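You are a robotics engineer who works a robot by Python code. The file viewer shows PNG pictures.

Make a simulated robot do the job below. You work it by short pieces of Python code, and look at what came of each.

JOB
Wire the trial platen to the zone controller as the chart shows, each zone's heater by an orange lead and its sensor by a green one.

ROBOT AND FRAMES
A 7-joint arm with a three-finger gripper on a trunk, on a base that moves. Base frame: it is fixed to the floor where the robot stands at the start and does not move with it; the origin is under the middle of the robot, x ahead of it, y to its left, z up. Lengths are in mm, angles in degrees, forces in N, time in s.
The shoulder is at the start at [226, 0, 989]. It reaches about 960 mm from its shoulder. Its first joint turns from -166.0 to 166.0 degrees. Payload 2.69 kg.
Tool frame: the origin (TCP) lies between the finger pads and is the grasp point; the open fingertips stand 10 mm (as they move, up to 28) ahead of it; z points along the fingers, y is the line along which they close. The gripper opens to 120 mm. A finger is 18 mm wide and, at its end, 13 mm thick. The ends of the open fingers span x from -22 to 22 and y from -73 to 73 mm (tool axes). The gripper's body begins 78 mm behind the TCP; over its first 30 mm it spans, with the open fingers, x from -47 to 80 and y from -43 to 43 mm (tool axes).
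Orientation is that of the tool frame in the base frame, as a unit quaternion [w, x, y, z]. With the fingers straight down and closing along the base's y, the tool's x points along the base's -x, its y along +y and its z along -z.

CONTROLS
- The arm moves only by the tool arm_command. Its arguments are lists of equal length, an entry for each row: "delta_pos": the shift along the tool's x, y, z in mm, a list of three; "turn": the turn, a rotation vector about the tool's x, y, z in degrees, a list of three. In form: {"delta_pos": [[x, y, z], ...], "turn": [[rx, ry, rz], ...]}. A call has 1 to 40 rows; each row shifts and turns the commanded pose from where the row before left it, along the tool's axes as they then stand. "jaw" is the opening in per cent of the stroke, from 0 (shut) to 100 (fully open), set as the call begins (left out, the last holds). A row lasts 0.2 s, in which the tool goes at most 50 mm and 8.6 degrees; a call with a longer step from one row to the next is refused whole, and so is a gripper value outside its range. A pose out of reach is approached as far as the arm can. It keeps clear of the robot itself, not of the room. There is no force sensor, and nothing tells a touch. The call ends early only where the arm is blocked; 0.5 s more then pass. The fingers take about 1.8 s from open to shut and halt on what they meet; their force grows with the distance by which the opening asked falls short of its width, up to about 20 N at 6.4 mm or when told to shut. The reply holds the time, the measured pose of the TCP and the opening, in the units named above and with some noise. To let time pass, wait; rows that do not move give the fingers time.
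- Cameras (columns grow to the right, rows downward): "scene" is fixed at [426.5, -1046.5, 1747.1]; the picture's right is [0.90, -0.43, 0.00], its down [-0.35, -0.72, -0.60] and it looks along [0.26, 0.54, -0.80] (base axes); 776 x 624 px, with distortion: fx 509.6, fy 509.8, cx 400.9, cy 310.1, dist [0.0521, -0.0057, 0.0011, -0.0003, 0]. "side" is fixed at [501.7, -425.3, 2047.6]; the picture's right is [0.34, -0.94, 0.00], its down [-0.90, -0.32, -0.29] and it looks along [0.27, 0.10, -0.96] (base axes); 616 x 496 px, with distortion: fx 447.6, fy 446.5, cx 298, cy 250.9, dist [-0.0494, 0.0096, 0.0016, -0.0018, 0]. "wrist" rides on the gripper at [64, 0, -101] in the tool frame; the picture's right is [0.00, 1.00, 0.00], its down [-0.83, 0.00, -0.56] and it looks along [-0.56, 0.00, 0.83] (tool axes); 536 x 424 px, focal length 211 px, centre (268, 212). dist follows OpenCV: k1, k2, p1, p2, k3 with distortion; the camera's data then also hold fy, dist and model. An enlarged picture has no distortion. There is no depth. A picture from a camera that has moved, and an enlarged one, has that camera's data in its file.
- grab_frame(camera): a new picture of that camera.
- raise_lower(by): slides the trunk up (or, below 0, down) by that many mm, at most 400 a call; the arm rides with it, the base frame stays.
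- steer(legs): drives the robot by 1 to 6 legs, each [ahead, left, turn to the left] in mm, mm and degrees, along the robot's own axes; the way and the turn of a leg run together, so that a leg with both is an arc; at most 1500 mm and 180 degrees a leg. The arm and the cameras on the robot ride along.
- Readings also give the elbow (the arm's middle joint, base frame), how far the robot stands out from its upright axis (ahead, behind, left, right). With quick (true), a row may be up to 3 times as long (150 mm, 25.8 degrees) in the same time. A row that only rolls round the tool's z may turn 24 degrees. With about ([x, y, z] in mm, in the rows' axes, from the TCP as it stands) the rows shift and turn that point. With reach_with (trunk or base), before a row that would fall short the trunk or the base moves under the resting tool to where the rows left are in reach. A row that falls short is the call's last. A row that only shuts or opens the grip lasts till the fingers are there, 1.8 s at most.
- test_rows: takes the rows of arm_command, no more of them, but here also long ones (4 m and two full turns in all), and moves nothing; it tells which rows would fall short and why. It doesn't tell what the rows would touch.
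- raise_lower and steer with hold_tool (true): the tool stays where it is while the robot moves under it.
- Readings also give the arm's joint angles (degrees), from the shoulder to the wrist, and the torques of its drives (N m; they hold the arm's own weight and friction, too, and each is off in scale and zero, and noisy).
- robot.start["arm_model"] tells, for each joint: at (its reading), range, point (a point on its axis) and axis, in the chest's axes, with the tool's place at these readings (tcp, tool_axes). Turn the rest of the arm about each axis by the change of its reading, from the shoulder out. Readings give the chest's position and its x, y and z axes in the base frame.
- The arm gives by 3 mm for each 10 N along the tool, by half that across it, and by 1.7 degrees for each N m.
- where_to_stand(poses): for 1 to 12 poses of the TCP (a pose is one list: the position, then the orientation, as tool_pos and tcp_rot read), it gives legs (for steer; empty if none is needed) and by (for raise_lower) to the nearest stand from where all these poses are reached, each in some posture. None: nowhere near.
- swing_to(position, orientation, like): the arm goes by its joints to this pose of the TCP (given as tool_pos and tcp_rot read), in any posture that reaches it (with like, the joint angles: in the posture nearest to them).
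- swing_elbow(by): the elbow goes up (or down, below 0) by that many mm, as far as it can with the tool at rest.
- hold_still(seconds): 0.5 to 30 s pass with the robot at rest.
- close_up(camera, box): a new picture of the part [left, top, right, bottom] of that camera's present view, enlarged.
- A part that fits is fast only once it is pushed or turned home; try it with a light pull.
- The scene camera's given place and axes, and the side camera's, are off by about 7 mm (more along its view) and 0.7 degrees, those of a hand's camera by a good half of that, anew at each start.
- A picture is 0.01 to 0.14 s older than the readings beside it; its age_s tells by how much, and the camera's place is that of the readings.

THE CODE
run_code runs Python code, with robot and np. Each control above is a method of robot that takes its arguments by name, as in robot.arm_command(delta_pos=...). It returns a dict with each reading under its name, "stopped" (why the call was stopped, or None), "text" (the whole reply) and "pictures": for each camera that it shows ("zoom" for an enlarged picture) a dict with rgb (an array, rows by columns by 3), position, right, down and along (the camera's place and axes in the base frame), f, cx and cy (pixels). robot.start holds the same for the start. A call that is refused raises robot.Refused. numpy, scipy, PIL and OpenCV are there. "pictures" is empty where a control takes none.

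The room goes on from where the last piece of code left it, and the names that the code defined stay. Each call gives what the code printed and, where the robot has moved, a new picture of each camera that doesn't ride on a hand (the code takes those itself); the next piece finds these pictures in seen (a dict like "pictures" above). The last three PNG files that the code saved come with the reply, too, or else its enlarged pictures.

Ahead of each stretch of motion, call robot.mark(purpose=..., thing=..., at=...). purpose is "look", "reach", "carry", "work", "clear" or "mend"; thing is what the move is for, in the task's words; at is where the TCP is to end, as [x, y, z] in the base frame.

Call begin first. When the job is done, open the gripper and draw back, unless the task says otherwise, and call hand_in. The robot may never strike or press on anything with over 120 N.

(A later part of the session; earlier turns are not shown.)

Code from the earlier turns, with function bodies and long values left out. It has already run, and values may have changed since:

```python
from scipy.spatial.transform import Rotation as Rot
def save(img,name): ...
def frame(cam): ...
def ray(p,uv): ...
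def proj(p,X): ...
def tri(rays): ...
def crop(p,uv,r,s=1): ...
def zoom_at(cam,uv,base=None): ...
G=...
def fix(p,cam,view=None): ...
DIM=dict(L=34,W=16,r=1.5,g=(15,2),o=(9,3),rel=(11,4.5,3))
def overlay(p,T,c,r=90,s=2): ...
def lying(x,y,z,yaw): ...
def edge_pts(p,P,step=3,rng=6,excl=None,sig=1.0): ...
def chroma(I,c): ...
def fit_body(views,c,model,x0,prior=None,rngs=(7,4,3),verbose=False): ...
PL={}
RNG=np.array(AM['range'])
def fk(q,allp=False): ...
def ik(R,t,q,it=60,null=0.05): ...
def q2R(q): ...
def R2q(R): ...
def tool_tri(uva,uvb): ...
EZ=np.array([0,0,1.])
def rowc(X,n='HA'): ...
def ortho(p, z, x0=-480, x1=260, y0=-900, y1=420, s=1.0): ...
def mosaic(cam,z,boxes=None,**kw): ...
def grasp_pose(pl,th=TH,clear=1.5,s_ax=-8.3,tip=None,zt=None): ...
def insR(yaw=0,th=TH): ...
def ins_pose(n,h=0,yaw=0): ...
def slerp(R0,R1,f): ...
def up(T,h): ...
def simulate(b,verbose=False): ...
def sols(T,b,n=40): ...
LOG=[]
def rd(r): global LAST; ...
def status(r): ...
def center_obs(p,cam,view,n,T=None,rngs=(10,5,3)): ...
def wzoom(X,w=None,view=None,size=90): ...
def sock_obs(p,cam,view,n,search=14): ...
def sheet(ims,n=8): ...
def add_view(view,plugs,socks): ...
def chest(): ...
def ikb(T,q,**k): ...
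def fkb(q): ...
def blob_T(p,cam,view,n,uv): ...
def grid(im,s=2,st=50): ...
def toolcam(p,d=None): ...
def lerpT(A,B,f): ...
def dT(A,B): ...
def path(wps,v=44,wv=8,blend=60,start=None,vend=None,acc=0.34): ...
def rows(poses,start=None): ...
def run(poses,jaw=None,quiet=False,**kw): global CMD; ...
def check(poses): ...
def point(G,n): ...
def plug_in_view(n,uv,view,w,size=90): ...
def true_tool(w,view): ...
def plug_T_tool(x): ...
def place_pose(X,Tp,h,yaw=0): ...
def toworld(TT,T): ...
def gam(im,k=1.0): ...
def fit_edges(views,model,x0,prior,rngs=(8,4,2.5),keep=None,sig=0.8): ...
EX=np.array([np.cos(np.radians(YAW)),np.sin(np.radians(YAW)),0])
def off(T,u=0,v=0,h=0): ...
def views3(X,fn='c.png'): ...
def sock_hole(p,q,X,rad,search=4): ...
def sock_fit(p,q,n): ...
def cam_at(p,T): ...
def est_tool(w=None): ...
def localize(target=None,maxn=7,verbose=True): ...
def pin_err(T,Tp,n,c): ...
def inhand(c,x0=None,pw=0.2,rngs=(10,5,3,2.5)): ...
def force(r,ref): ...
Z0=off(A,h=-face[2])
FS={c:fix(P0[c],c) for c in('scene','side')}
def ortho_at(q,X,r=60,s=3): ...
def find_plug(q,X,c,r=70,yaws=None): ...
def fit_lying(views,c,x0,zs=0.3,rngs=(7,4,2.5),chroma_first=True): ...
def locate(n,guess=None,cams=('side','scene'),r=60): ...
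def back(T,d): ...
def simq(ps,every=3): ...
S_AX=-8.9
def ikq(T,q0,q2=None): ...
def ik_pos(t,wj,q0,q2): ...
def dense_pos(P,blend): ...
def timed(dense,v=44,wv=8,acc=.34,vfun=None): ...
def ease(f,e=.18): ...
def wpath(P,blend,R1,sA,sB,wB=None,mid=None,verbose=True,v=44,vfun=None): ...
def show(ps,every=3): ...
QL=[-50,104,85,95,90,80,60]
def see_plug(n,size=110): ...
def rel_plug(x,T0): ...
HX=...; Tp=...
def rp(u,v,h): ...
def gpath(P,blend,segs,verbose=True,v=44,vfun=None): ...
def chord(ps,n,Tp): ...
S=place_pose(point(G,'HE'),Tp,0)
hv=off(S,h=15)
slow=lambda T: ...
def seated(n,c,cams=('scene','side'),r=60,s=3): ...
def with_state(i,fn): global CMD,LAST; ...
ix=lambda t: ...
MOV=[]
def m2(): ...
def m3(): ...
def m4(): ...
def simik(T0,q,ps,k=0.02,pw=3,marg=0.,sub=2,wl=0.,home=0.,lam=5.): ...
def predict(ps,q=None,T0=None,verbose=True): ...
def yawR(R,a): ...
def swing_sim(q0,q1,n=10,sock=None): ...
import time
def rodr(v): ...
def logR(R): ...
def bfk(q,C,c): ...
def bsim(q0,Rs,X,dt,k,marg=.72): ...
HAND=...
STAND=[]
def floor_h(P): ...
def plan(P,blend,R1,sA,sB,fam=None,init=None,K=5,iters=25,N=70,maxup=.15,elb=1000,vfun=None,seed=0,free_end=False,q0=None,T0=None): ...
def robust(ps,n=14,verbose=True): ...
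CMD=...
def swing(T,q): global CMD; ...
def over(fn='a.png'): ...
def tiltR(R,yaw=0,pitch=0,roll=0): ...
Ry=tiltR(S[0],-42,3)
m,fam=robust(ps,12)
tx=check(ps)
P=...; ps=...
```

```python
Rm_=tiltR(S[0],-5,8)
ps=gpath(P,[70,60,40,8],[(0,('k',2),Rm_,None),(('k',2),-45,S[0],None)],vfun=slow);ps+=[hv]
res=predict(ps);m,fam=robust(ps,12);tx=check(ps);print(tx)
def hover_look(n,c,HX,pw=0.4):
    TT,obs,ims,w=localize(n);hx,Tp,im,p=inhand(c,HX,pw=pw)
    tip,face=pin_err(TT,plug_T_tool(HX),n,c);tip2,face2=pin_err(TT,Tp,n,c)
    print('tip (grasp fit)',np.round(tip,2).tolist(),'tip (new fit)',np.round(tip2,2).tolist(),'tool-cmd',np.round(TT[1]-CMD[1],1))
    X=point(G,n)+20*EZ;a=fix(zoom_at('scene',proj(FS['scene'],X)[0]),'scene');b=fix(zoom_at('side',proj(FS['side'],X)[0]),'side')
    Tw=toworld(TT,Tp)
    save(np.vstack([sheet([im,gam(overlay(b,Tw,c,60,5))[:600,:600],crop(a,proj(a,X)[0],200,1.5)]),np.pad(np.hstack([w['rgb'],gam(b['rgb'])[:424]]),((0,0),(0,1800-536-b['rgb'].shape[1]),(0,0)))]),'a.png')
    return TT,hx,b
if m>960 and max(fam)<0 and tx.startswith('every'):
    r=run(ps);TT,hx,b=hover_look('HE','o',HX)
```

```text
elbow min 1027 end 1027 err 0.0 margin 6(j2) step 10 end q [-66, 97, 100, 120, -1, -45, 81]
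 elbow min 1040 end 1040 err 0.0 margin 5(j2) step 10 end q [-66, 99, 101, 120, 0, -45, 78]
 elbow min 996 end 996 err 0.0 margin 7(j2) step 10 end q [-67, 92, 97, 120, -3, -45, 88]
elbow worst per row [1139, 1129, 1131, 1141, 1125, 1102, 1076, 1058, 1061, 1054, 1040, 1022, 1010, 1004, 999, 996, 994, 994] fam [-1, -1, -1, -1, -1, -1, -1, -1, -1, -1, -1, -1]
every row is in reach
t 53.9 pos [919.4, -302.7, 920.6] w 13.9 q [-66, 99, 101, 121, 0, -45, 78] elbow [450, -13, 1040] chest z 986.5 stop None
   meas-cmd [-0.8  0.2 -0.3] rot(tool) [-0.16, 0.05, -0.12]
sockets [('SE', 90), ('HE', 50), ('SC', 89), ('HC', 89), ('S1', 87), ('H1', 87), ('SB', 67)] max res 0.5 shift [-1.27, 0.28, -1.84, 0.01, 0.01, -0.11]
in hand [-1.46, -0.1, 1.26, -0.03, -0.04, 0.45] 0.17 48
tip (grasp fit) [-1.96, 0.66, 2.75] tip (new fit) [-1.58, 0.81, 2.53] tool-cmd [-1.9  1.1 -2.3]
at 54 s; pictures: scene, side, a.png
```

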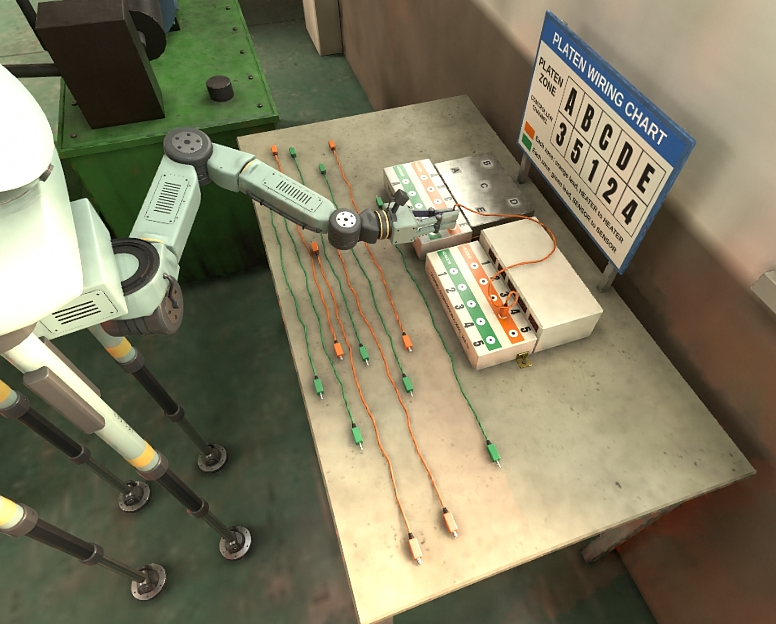

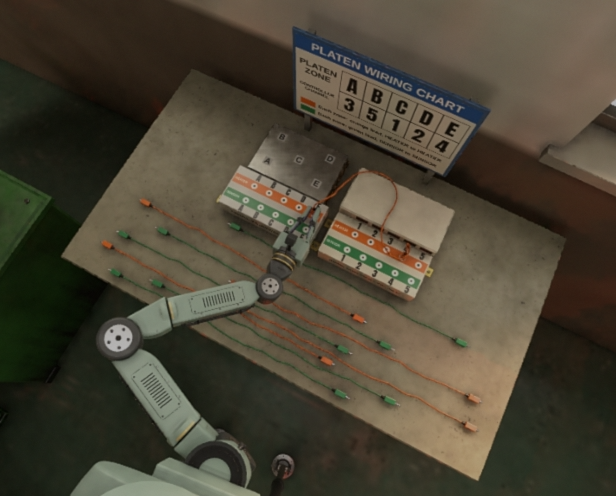

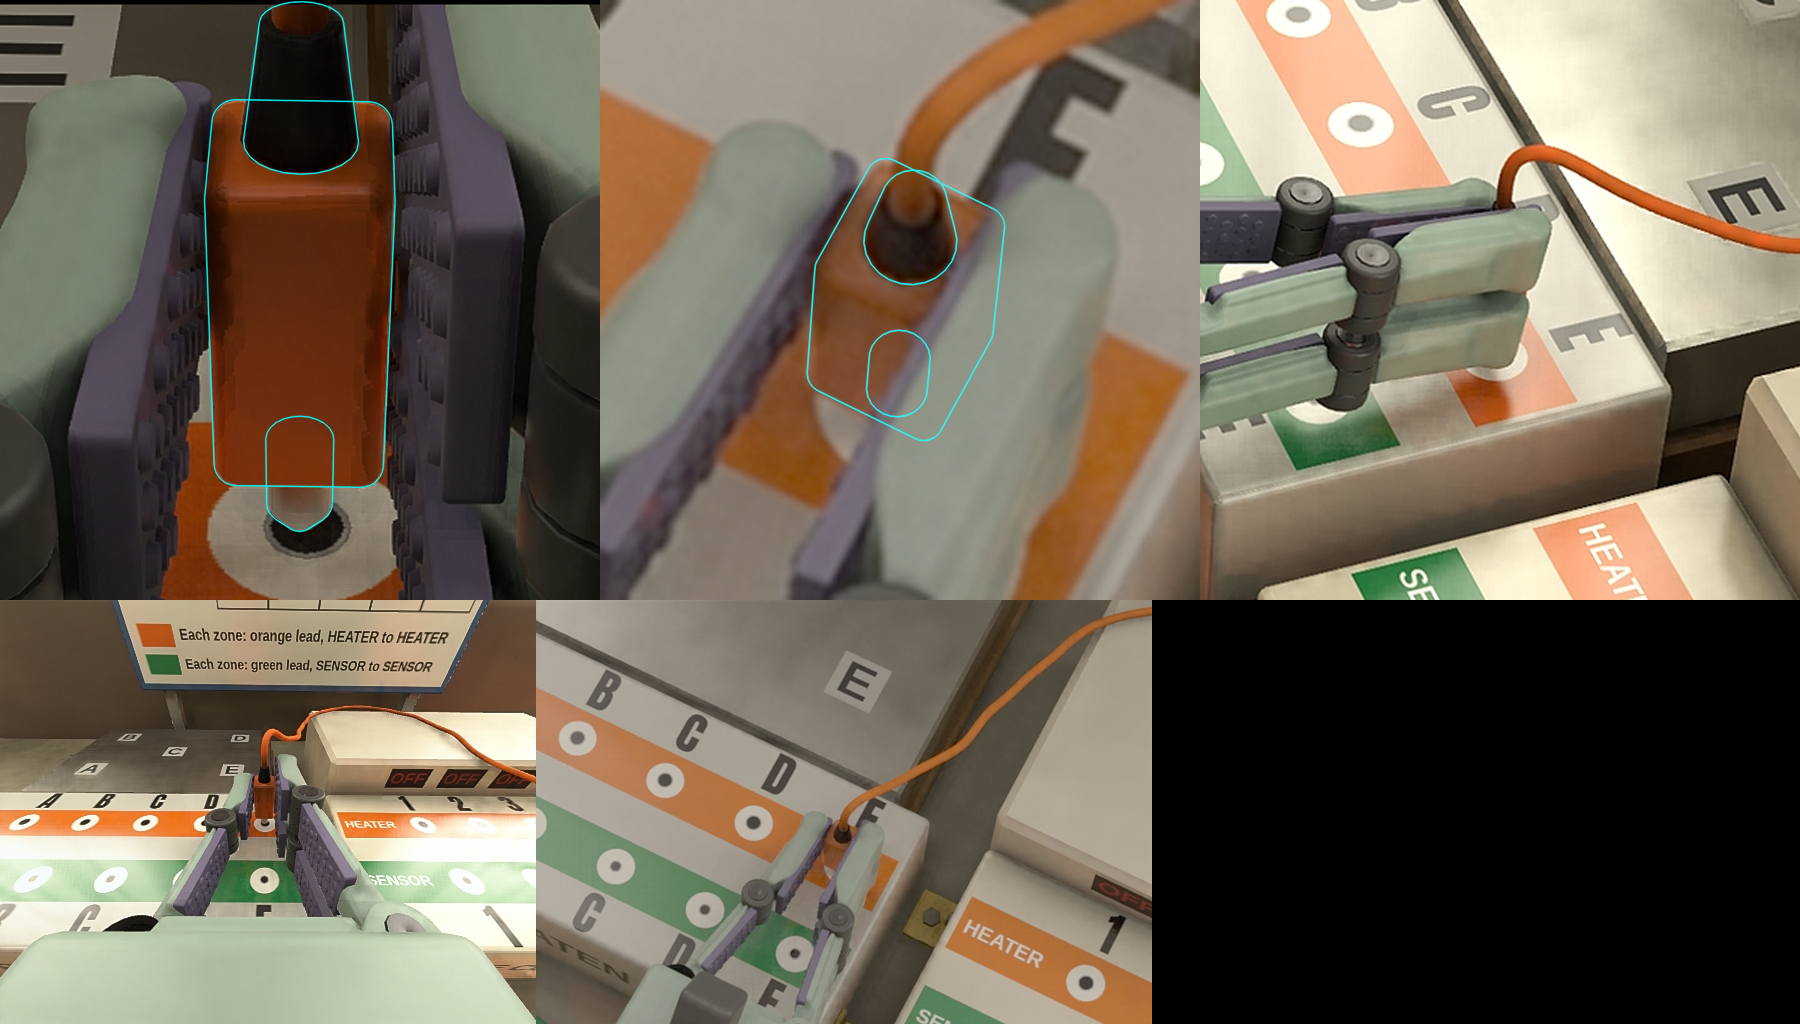

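```python
def measure(n,c,Tp,ref=None,lab=''):
    TT,obs,ims,w=localize(n,verbose=False);tip,face=pin_err(TT,Tp,n,c)
    print(lab,'tip',np.round(tip,2).tolist(),'face',np.round(face,2).tolist(),'n',len(obs),'F',force(LAST,ref)[0] if ref else '');return tip,face,TT
def insert(n,c,HXm,TT,what,press=-8.5):
    global Z0
    Tp=plug_T_tool(HXm);tip,face=pin_err(TT,Tp,n,c);ref=LAST;pl=DIM[c][0]
    Z0=off(CMD,-tip[0],-tip[1],-face[2])
    robot.mark(purpose='work',thing='press the '+what+' home',at=Z0[1].tolist())
    h0=face[2];hs=[h0-.3*(h0-pl),pl+.8,pl-2,pl-5]
    run([off(Z0,h=h) for h in hs],quiet=True)
    tip,face,TT=measure(n,c,Tp,ref,'entered')
    if tip[2]>-2.8 or np.hypot(tip[0],tip[1])>1.3: print('NOT IN');return False
    hs=list(np.arange(pl-9,press,-4.))+[press,press]
    run([off(Z0,h=h) for h in hs],quiet=True)
    hx,Tp,im,p=inhand(c,HXm);tip,face,TT=measure(n,c,plug_T_tool(HXm),ref,'pressed')
    if face[2]>0.7: print('NOT HOME');save(im,'a.png');return False
    robot.mark(purpose='work',thing='light pull on the '+what,at=off(Z0,h=2.5)[1].tolist())
    run([off(Z0,h=h) for h in(-3,1.5,2.6)],quiet=True)
    tip2,face2,TT=measure(n,c,plug_T_tool(HXm),ref,'pulled')
    ok=face2[2]<0.8;print('HOLDS' if ok else 'CAME LOOSE')
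    if ok and n not in STAND: STAND.append(n)
    return ok
HXm=(HX+hx)/2
ok=insert('HE','o',HXm,TT,'orange plug in heater socket E')
over()
```

```text
entered tip [0.45, 0.16, -2.74] face [0.42, 0.13, 7.26] n 7 F [0.6 0.5 2.4]
NOT IN
at 55 s; pictures: scene, side, a.png
```

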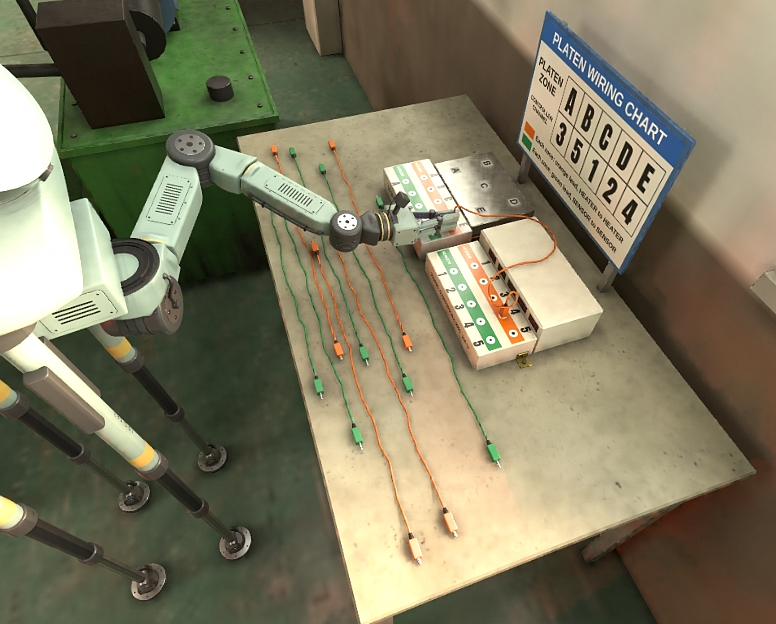

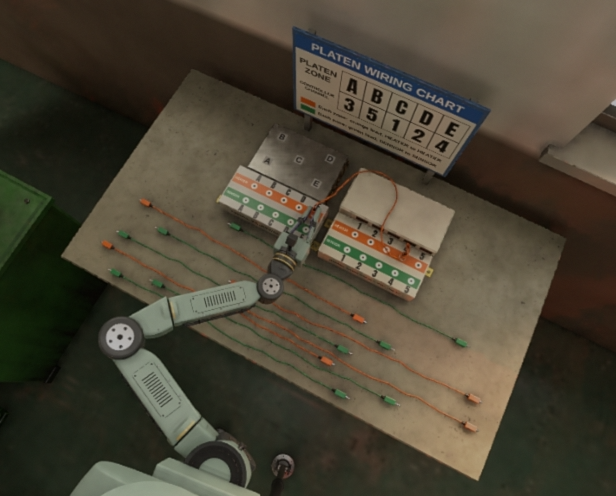

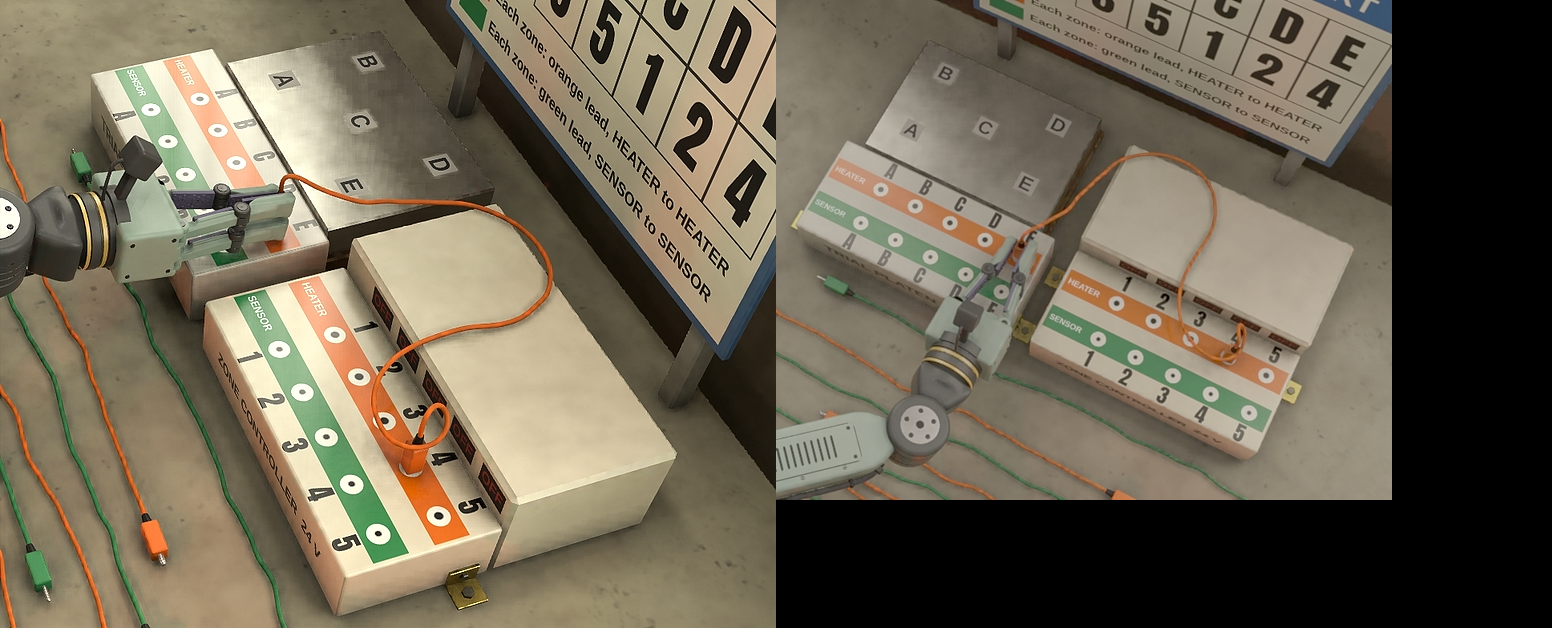

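```python
def press_home(n,c,HXm,ref,what,start,press=-9):
    hs=list(np.arange(start,press,-4.))+[press,press]
    run([off(Z0,h=h) for h in hs],quiet=True)
    hx,Tp,im,p=inhand(c,HXm);tip,face,TT=measure(n,c,plug_T_tool(HXm),ref,'pressed')
    if face[2]>0.7: print('NOT HOME');save(im,'a.png');return False
    robot.mark(purpose='work',thing='light pull on the '+what,at=off(Z0,h=2.5)[1].tolist())
    run([off(Z0,h=h) for h in(-3,1.5,2.4,2.4)],quiet=True)
    tip2,face2,TT=measure(n,c,plug_T_tool(HXm),ref,'pulled')
    ok=face2[2]<0.8;print('HOLDS' if ok else 'CAME LOOSE')
    if ok and n not in STAND: STAND.append(n)
    return ok
def insert(n,c,HXm,TT,what,press=-9):
    global Z0,REF
    Tp=plug_T_tool(HXm);tip,face=pin_err(TT,Tp,n,c);REF=LAST;pl=DIM[c][0]
    Z0=off(CMD,-tip[0],-tip[1],-face[2])
    robot.mark(purpose='work',thing='press the '+what+' home',at=Z0[1].tolist())
    h0=face[2];hs=[h0-.3*(h0-pl),pl+.5,pl-2.5,pl-6]
    run([off(Z0,h=h) for h in hs],quiet=True)
    tip,face,TT=measure(n,c,Tp,REF,'entered')
    if tip[2]>-2.4 or np.hypot(tip[0],tip[1])>1.3: print('NOT IN');return False
    return press_home(n,c,HXm,REF,what,pl-10,press)
ok=press_home('HE','o',HXm,LOG[-2],'orange plug in heater socket E',1)
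save(sheet(seated('H4','o',r=260,s=1.4)),'b.png')
```

```text
in hand [-1.31, -0.1, 0.97, -0.03, -0.06, 0.46] 0.27 49
pressed tip [0.43, 0.19, -10.21] face [0.26, 0.15, -0.21] n 7 F [ 4.2  0.6 13.1]
pulled tip [0.35, 0.19, -10.09] face [0.37, 0.18, -0.09] n 7 F [ 2.5 -0.2 -3.5]
HOLDS
at 57 s; pictures: scene, side, b.png
```

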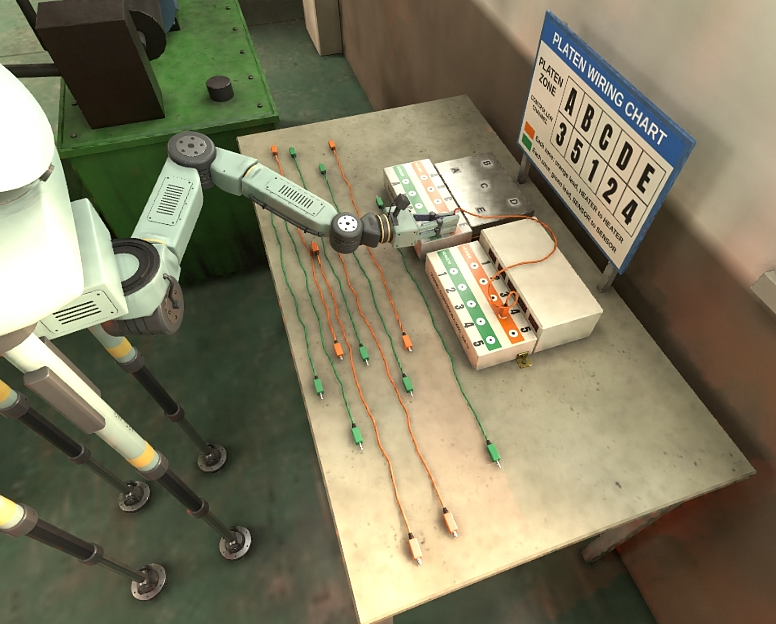

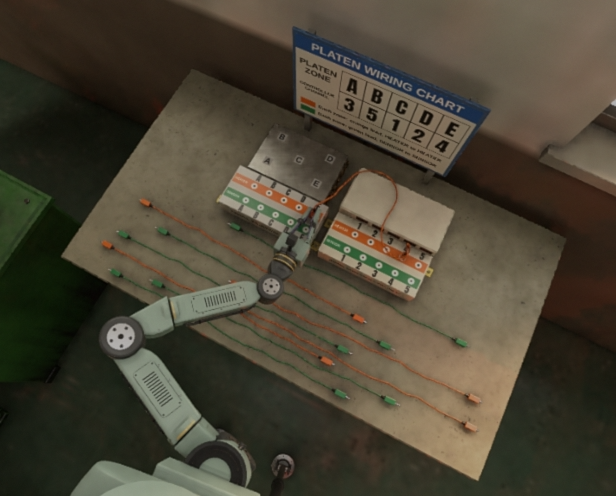

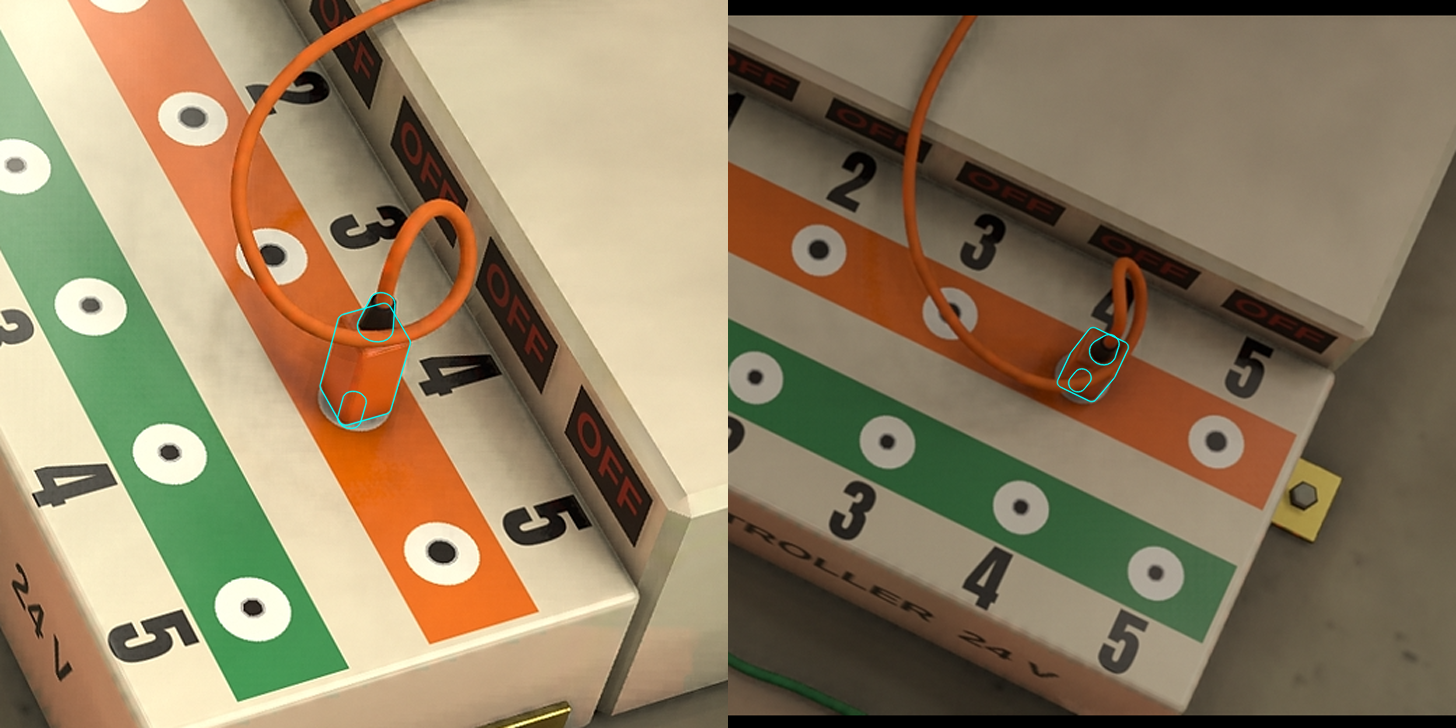

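```python
i0=ix(50.2);MOV.append((LOG[i0]['cmd'],np.array(LOG[i0]['joint angles']),ps,np.array(LOG[ix(53.9)]['joint angles'])))
def bsim2(q0,Rs,X,dt,k,mdeg,pw,lam,its=2):
    """batched solver model; k, mdeg, pw, lam may be arrays over the batch"""
    C,c=chest();N=len(Rs);q=np.array(np.broadcast_to(q0,(N,7)),float);Q=[];E=[];PT=[];col_=lambda a:np.broadcast_to(np.array(a,float),(N,))[:,None]
    k,mdeg,pw,lam=map(col_,(k,mdeg,pw,lam));I6=np.eye(6)*(lam**2)[...,None]
    for j in range(Rs.shape[1]):
        for it in range(its):
            R,t,pts,axs=bfk(q,C,c);e=np.concatenate([X[j]-t,200*logR(Rs[:,j]@R.transpose(0,2,1))],1)
            J=np.concatenate([np.cross(axs,t[:,None]-pts),200*axs],2).transpose(0,2,1)
            gq=(k*dt[:,j][:,None])*(np.clip(1-(q-RNG[:,0])/mdeg,0,1)**pw-np.clip(1-(RNG[:,1]-q)/mdeg,0,1)**pw)*(it==0)
            free=np.ones((N,7))
            for rep in range(2):
                Jf=J*free[:,None];gf=gq*free
                y=np.linalg.solve(Jf@Jf.transpose(0,2,1)+I6,(e-(Jf@gf[...,None])[...,0])[...,None]);dq=(Jf.transpose(0,2,1)@y)[...,0]+gf
                qn=q+np.degrees(dq);hit=(qn<RNG[:,0]-.5)|(qn>RNG[:,1]+.5)
                if not hit.any(): break
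                free=free*(1-hit*.97)
            dq*=np.minimum(1,.3/(np.abs(dq).max(1,keepdims=True)+1e-9));q=np.clip(q+np.degrees(dq),RNG[:,0],RNG[:,1])
        Q.append(q);E.append(np.linalg.norm(e,axis=1));PT.append(pts)
    return np.stack(Q,1),np.stack(E,1),np.stack(PT,1)
def subdiv(T0,ps,sub=2):
    out=[];A=T0
    for B in ps: out+=[lerpT(A,B,j/sub) for j in range(1,sub+1)];A=B
    return np.array([T[0] for T in out]),np.array([T[1] for T in out])
grid_=np.array([(k,m,pw) for k in(.05,.1,.2,.4,.8,1.5) for m in(15,20,25,30,40,55) for pw in(1,2)]);err=[]
for m in MOV:
    Rs,X=subdiv(m[0],list(m[2])+[m[2][-1]]*2);N=len(grid_)
    Q,E,PT=bsim2(m[1],np.broadcast_to(Rs,(N,)+Rs.shape),X,np.full((N,len(X)),.5),grid_[:,0],grid_[:,1],grid_[:,2],5);err.append(Q[:,-1,1]-m[3][1])
err=np.array(err).T
for i in np.argsort((err**2).sum(1))[:6]: print(grid_[i].tolist(),np.round(err[i],1))
# the curl: heights from the two fixed cameras
X=point(G,'H4')+15*EZ;qa=fix(zoom_at('scene',proj(FS['scene'],X)[0]),'scene');qb=fix(zoom_at('side',proj(FS['side'],X)[0]),'side')
ga=np.round(proj(qa,X)[0])-260;gb=np.round(proj(qb,X)[0])-260
ca=np.array([(400,338),(360,340),(320,332),(285,310),(258,275),(242,225),(240,170),(255,115),(290,68),(340,28),(400,3)])/1.4+ga
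cb=(np.array([(1100,378),(1060,385),(1020,376),(985,352),(955,318),(930,275),(912,220),(911,165),(922,105),(945,55),(968,18)])-[728,0])/1.4+gb
cbd=np.stack([np.interp(np.linspace(0,10,200),np.arange(11),cb[:,k]) for k in(0,1)],1)
for uv in ca[1:-1]:
    best=min(((tri([ray(qa,uv),ray(qb,v)])) for v in cbd),key=lambda r:r[1][0]);print(np.round(rowc(best[0],'H3')),round(best[1][0],1),end=' ')
```

```text
[0.2, 30.0, 2.0] [ 1.1  1.5  0.3 -2.8  0.3]
[0.2, 20.0, 1.0] [ 0.9  0.7  0.1 -2.8  2.5]
[0.2, 25.0, 1.0] [-2.  -0.4 -1.1 -3.4 -0.5]
[0.4, 25.0, 2.0] [-1.2 -2.1 -1.7 -3.6  1.8]
[0.2, 25.0, 2.0] [ 2.8  2.3  1.1 -2.4  2.2]
[0.2, 40.0, 2.0] [-1.4  1.3 -0.8 -3.5 -3.3]
[ 48.  18. -78.] 0.1 [ 26.   7. -52.] 0.0 [-17. -35.  28.] 0.0 [-13. -16.  17.] 0.3 [-21. -15.  38.] 0.2 [-15.  -0.  41.] 0.0 [-43. -41. 118.] 0.1 [11. 26. 40.] 0.0 [28. 34. 40.] 0.0
at 57 s; pictures: 340_zoom.png, 341_zoom.png
```

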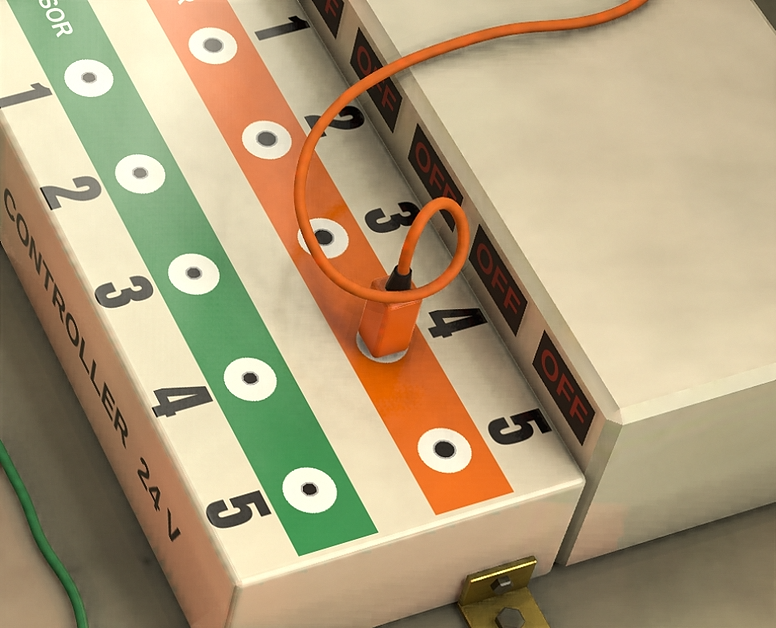

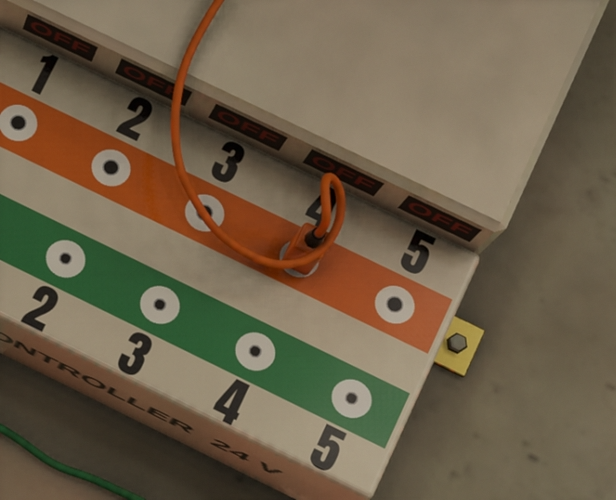

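```python
def ens(n,seed=0):
    rs=np.random.RandomState(seed);return dict(k=np.exp(rs.uniform(np.log(.08),np.log(.45),n)),mdeg=rs.uniform(22,36,n),pw=rs.choice([1.5,2],n),lam=np.exp(rs.uniform(np.log(2),np.log(25),n))),rs.randn(n,7)*.4
def vet(ps,fam=None,q0=None,T0=None,n=40,verbose=True,elb=965):
    T0=T0 or CMD;q0=np.array(LAST['joint angles'] if q0 is None else q0);Rs,X=subdiv(T0,ps,3);kw,dq=ens(n,5)
    Q,E,PT=bsim2(q0+dq,np.broadcast_to(Rs,(n,)+Rs.shape),X,np.full((n,len(X)),1/3),its=2,**kw)
    ez=PT[:,:,3,2];f=np.sign(Q[:,-1,5]);st=np.abs(np.diff(Q[:,::3],axis=1)).max((1,2));mg=np.minimum(Q-RNG[:,0],RNG[:,1]-Q).min((0,1))
    cl=floor_h(np.einsum('sij,pj->spi',Rs,HAND)+X[:,None]).min(1);wz=floor_h(PT[:,:,5]).min()
    ok=ez.min()>elb and (fam is None or (f==fam).all()) and E[:,-1].max()<3 and np.median(E.max(1))<8
    qe=np.median(Q[:,-1],0)
    if verbose: print(f'{len(ps)} rows; elbow min {ez.min():.0f}, end {ez[:,-1].min():.0f}..{ez[:,-1].max():.0f}; fam {np.mean(f):.2f}; err {np.median(E.max(1)):.1f}/{E.max():.1f}; step {np.median(st):.0f}/{st.max():.0f}; margin {mg.min():.0f} j{mg.argmin()+1}; hand clr {cl.min():.0f} wrist {wz:.0f}; end',np.round(qe).astype(int).tolist(),'OK' if ok else 'BAD')
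    return ok,qe
def plan(P,blend,R1,sA,sB,fam=None,init=None,K=5,iters=22,N=60,maxup=.2,elb=1010,vfun=None,seed=0,q0=None,T0=None,sig=.15):
    T0=T0 or CMD;q0=np.array(LAST['joint angles'] if q0 is None else q0)
    Xd,s,key=dense_pos([T0[1]]+list(P),blend);s0,s1=sA,s[-1]-sB
    ss=np.unique(np.r_[np.linspace(0,s0,max(2,int(s0/25)+1)),np.linspace(s0,s1,50),np.linspace(s1,s[-1],max(2,int(sB/25)+1))])
    from scipy.interpolate import CubicSpline
    kn=np.linspace(0,1,K+2);rv=Rot.from_matrix(R1@T0[0].T).as_rotvec()
    def orient(par,sv):
        f=np.clip((sv-s0)/(s1-s0),0,1);fe=np.array([ease(x) for x in f]);Bm=CubicSpline(kn,np.eye(K+2),bc_type='natural')(fe)[:,1:-1]
        return rodr(np.einsum('sk,nkj->nsj',Bm,par.reshape(-1,K,3)))@(rodr(fe[:,None]*rv)@T0[0])
    X=np.stack([np.interp(ss,s,Xd[:,k]) for k in range(3)],1);M=5
    def cost(par,sd):
        n=len(par);Rs=orient(par,ss);ang=np.degrees(np.linalg.norm(logR(Rs[:,1:]@Rs[:,:-1].transpose(0,1,3,2)),axis=-1))
        dt=np.concatenate([np.zeros((n,1)),np.maximum(np.diff(ss)/44,ang/8)],1);c=dt.sum(1)*.3+ang.sum(1)*.03+.005*(ang**2).sum(1)
        cl=floor_h(np.einsum('nsij,pj->nspi',Rs,HAND)+X[None,:,None]).min(2);mid_=(ss>s0+10)&(ss<s1-10)
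        c+=.5*np.clip(22-cl[:,mid_],0,None).max(1)+30*np.clip(Rs[:,:,2,2]-maxup,0,None).max(1)
        kw,dq=ens(M,sd);kw={k:np.tile(v,n) for k,v in kw.items()};dq=np.tile(dq*2,(n,1));dtm=np.repeat(dt,M,0)
        Q,E,PT=bsim2(q0+dq,np.repeat(Rs,M,0),X,dtm,**kw);ez=PT[:,:,3,2];mg=np.minimum(Q-RNG[:,0],RNG[:,1]-Q);mg[...,1]+=8
        sp=(np.abs(np.diff(Q,axis=1)).max(2)/np.maximum(dtm[:,1:],.15)).max(1)
        cc=.15*np.clip(min(elb,ez[0,0]-6)-ez.min(1),0,None)+.05*np.clip(elb+50-ez[:,-1],0,None)+.3*np.clip(14-mg.min((1,2)),0,None)+.5*np.clip(E[:,1:].max(1)-5,0,60)+.25*np.clip(sp-16,0,None)+.3*np.clip(75-floor_h(PT[:,:,5]).min(1),0,None)
        if fam: cc+=.5*np.clip(8-fam*Q[:,-1,5],0,None)+(fam*Q[:,-1,5]<0)*15
        cc=cc.reshape(n,M);return c+.5*cc.max(1)+.5*cc.mean(1)
    mu=np.zeros(3*K)
    if isinstance(init,list) and isinstance(init[0],tuple):   # fit the knots to a given list of poses
        ar=[s[np.argmin(np.linalg.norm(Xd-T[1],axis=1))] for T in init];Rb=orient(mu[None],np.array(ar))[0]
        d=logR(np.array([T[0] for T in init])@Rb.transpose(0,2,1));fe=np.array([ease(x) for x in np.clip((np.array(ar)-s0)/(s1-s0),0,1)])
        Bm=CubicSpline(kn,np.eye(K+2),bc_type='natural')(fe)[:,1:-1];mu=np.linalg.lstsq(np.vstack([Bm,.05*np.eye(K)]),np.vstack([d,np.zeros((K,3))]),rcond=None)[0].ravel()
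    elif init is not None: mu=np.radians(np.array(init,float)).ravel()
    rs=np.random.RandomState(seed);Cv=np.kron(np.exp(-.5*(np.subtract.outer(np.arange(K),np.arange(K))/1.2)**2)+1e-3*np.eye(K),np.eye(3))*sig**2
    for it in range(iters):
        par=mu+rs.randn(N,3*K)@np.linalg.cholesky(Cv+1e-7*np.eye(3*K)).T;par[0]=mu;c=cost(par,it);o=np.argsort(c)[:N//5]
        if it==0: c0=c[0]
        d=par[o]-mu;Cv=.7*Cv+.3*d.T@d/len(o);mu=par[o].mean(0)
    print('plan cost',round(c0,1),'->',round(cost(mu[None],99)[0],1),'offsets',np.round(np.degrees(mu)).reshape(K,3).astype(int).tolist())
    sv=np.unique(np.r_[s,np.linspace(s0,s1,120)]);Rs=orient(mu[None],sv)[0];Xs=np.stack([np.interp(sv,s,Xd[:,k]) for k in range(3)],1)
    return timed(list(zip(Rs,Xs)),vfun=vfun)
def slow_to(X,vmin=6,k=.55): return lambda T:float(np.clip(np.linalg.norm(T[1]-X)*k,vmin,44))
def to_plug(n,fam,extra=None,**kw):
    """from a seated plug: open, draw back, and go to the grasp of lying plug n"""
    g=grasp_pose(PL[n],s_ax=S_AX,clear=1.3);A=off(back(CMD,62),h=16)[1];top=back(g,120)[1];d=top-A;d[2]=0;L=np.linalg.norm(d)
    B=A+d*min(.3,70/L)-15*EX;B[2]=max(top[2],A[2]+70)
    P=[A,B]+list(extra or [])+[top,g[1]];bl=[28,60]+[80]*len(extra or [])+[65];vf=slow_to(g[1])
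    f0=np.sign(LAST['joint angles'][5])
    ps=gpath(P,bl,[(48,-55,g[0],QL if (fam>0 and f0<0) else None)],vfun=vf,verbose=False)
    ok,_=vet(ps,fam)
    if not ok or kw.get('opt'):
        ps=plan(P,bl,g[0],48,55,fam,init=ps,vfun=vf,seed=kw.get('seed',0));ok,_=vet(ps,fam)
    return g,[CMD]+ps,ok
ims=locate('3L',r=36);save(sheet(ims),'a.png')
t0=time.time();g,ps,ok=to_plug('3L',1,opt=True);print(time.time()-t0,check(ps));show(ps)
```

```text
3L score 1.42 [833.5, 184.8, 824.6, 80.4] row [-178.1  278.7] 0.25 107
30 rows; elbow min 1029, end 1029..1039; fam 1.00; err 2.6/19.7; step 13/13; margin 1 j4; hand clr 13 wrist 109; end [-46, 100, 113, 13, 71, 89, 134] OK
plan cost 24.7 -> 20.8 offsets [[1, -10, 0], [2, -20, -4], [-4, -27, -7], [-6, -22, -5], [-15, -27, -12]]
28 rows; elbow min 1028, end 1028..1041; fam 1.00; err 5.0/39.3; step 14/16; margin 0 j4; hand clr 13 wrist 109; end [-46, 101, 120, 13, 64, 89, 134] OK
19.007619857788086 would fall short: row 8, 9, 10, 11, 12, 13, 14, 17 (row 8: the arm would meet the robot's body; short by 9.0 mm and 3.0 degrees; no clear posture reaches the last pose from here; it does with the base 100.0 mm ahead and 0.0 to the left; it does with the tool turned by [9.0, -12.0, -1.0] degrees about the base axes; with reach_with the robot looks for a place from which the rows are in reach)
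0 [ -24. -193.   33.] z [0.98, -0.13, -0.14] x [0.14, -0.02, 0.99]
3 [ -93. -176.   75.] z [0.98, -0.15, -0.14] x [0.13, -0.05, 0.99]
6 [-120.  -92.  122.] z [0.93, -0.29, -0.22] x [0.09, -0.39, 0.92]
9 [-135.   -4.  116.] z [0.84, -0.44, -0.32] x [-0.06, -0.66, 0.75]
12 [-151.   84.  107.] z [0.71, -0.36, -0.61] x [-0.01, -0.86, 0.51]
15 [-166.  173.   98.] z [0.56, -0.39, -0.73] x [-0.26, -0.92, 0.3]
18 [-173.  218.   88.] z [0.33, -0.13, -0.93] x [-0.2, -0.98, 0.07]
21 [-179.  256.   39.] z [0.03, 0.13, -0.99] x [-0.17, -0.98, -0.13]
24 [-179.  264.  -13.] z [0.02, 0.14, -0.99] x [-0.17, -0.98, -0.14]
27 [-178.  266.  -27.] z [0.02, 0.14, -0.99] x [-0.17, -0.98, -0.14]
28 [-178.  266.  -28.] z [0.02, 0.14, -0.99] x [-0.17, -0.98, -0.14]
at 57 s; pictures: scene, side, a.png
```

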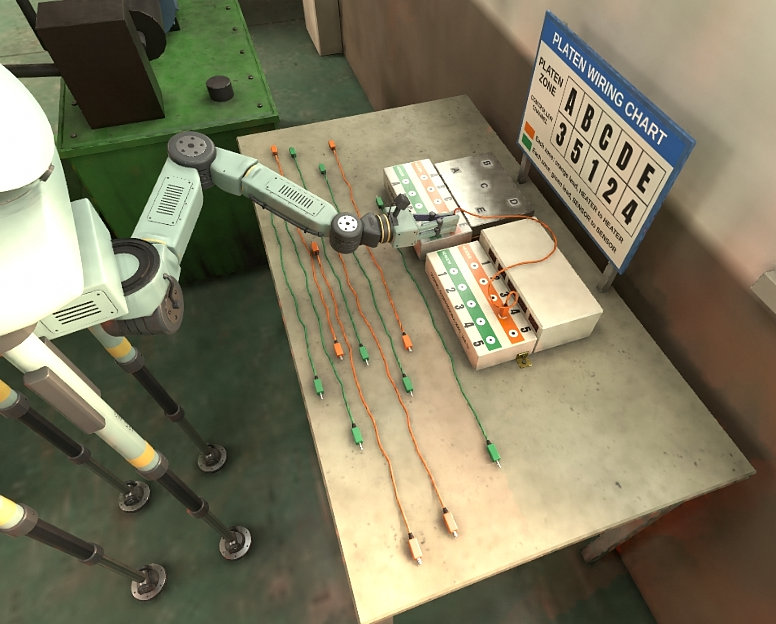

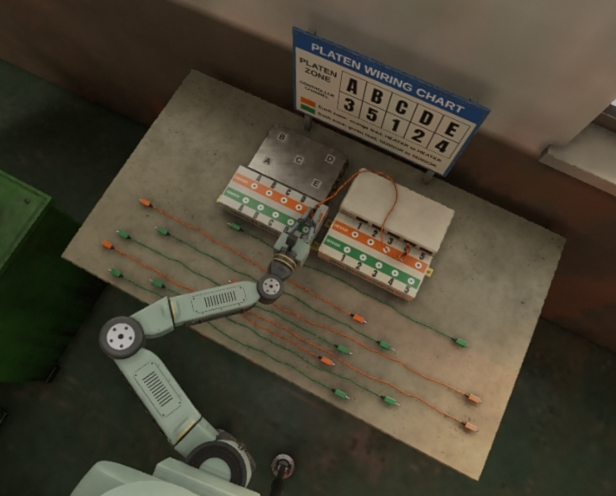

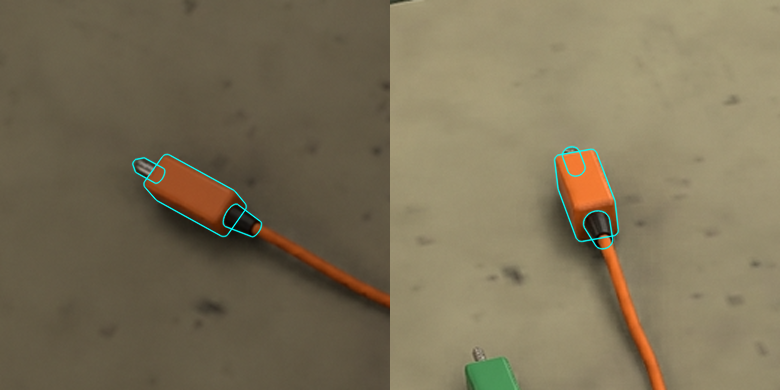

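```python
robot.mark(purpose='clear',thing='orange plug in heater socket E',at=off(back(CMD,75),h=80)[1].tolist())
ps=[CMD]+gpath([off(back(CMD,60),h=16)[1],off(back(CMD,72),v=10,h=85)[1]],[30],[]);ok,_=vet(ps,-1);tx=check(ps);print(tx)
assert ok and tx.startswith('every')
r=run(ps,jaw=26);b0=np.array(r['robot x, y, heading']);c0=np.array(r['chest position'])
robot.mark(purpose='reach',thing='orange lead for zone B, platen end',at=g[1].tolist())
r=robot.steer(legs=[[0,110,0]]);T=rd(r);print(b0,r['robot x, y, heading'],np.array(r['chest position'])-c0)
w=frame('wrist');old=CMD;CMD=T;CMD=est_tool(w);print(CMD[1]-old[1],np.degrees(Rot.from_matrix(CMD[0]@old[0].T).as_rotvec()));LOG[-1]['cmd']=CMD
TT,obs,ims,w=localize()
g=grasp_pose(PL['3L'],s_ax=S_AX,clear=1.3);P=[back(g,115)[1],g[1]]
ps=gpath(P,[65],[(0,-55,g[0],QL)],vfun=slow_to(g[1]));ok,_=vet(ps,1);print(check(ps));show(ps)
```

```text
7 rows; elbow min 1023, end 1065..1116; fam -1.00; err 0.4/0.5; step 4/5; margin 13 j2; hand clr 11 wrist 107; end [-79, 109, 89, 132, -14, -44, 81] OK
every row is in reach
t 59.3 pos [852.3, -282.2, 1006.9] w 26.6 q [-79, 109, 89, 132, -14, -43, 81] elbow [373, 7, 1103] chest z 988.8 stop None
   meas-cmd [-0.3  2.1  1.3] rot(tool) [-0.16, -0.27, -0.14]
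[  49.  -322.7   -0.5] [51.3, -213.5, -0.9] [  2.8 109.8  -1. ]
[  1.9 108.2   0.1] [-0.2  0.1 -0.4]
sockets [('SC', 82), ('SB', 87), ('HC', 68), ('HB', 75), ('S1', 58), ('H1', 71), ('S2', 33)] max res 1.1 shift [-1.29, 0.73, -1.07, 0.11, 0.04, -0.02]
wrist from [-79. 109.  89. 132. -14. -43.  81.] to [-63. 104.  89.  58.  86.  96. 104.] 0.0 0.0
26 rows; elbow min 1063, end 1064..1121; fam 1.00; err 1.5/3.8; step 10/11; margin 0 j2; hand clr 30 wrist 188; end [-61, 112, 112, 60, 68, 81, 105] OK
would fall short: row 11 (row 11: the arm would meet the robot's body; short by 8.0 mm and 4.0 degrees; another posture of the arm reaches the last pose; with reach_with the robot looks for a place from which the rows are in reach)
0 [-111.  -62.  126.] z [0.98, -0.13, -0.14] x [0.14, -0.02, 0.99]
3 [-128.   15.  116.] z [0.96, -0.26, -0.13] x [0.04, -0.3, 0.95]
6 [-140.   69.  109.] z [0.89, -0.39, -0.24] x [-0.05, -0.61, 0.79]
9 [-151.  119.  103.] z [0.8, -0.4, -0.45] x [-0.13, -0.84, 0.53]
12 [-162.  170.   96.] z [0.65, -0.3, -0.7] x [-0.18, -0.95, 0.24]
15 [-172.  222.   83.] z [0.42, -0.09, -0.9] x [-0.2, -0.98, -0.0]
18 [-179.  256.   36.] z [0.08, 0.11, -0.99] x [-0.17, -0.98, -0.12]
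21 [-179.  264.  -13.] z [0.02, 0.14, -0.99] x [-0.17, -0.98, -0.14]
24 [-178.  266.  -27.] z [0.02, 0.14, -0.99] x [-0.17, -0.98, -0.14]
25 [-178.  266.  -28.] z [0.02, 0.14, -0.99] x [-0.17, -0.98, -0.14]
at 61 s; pictures: scene, side, 361_zoom.png, 362_zoom.png, 363_zoom.png
```

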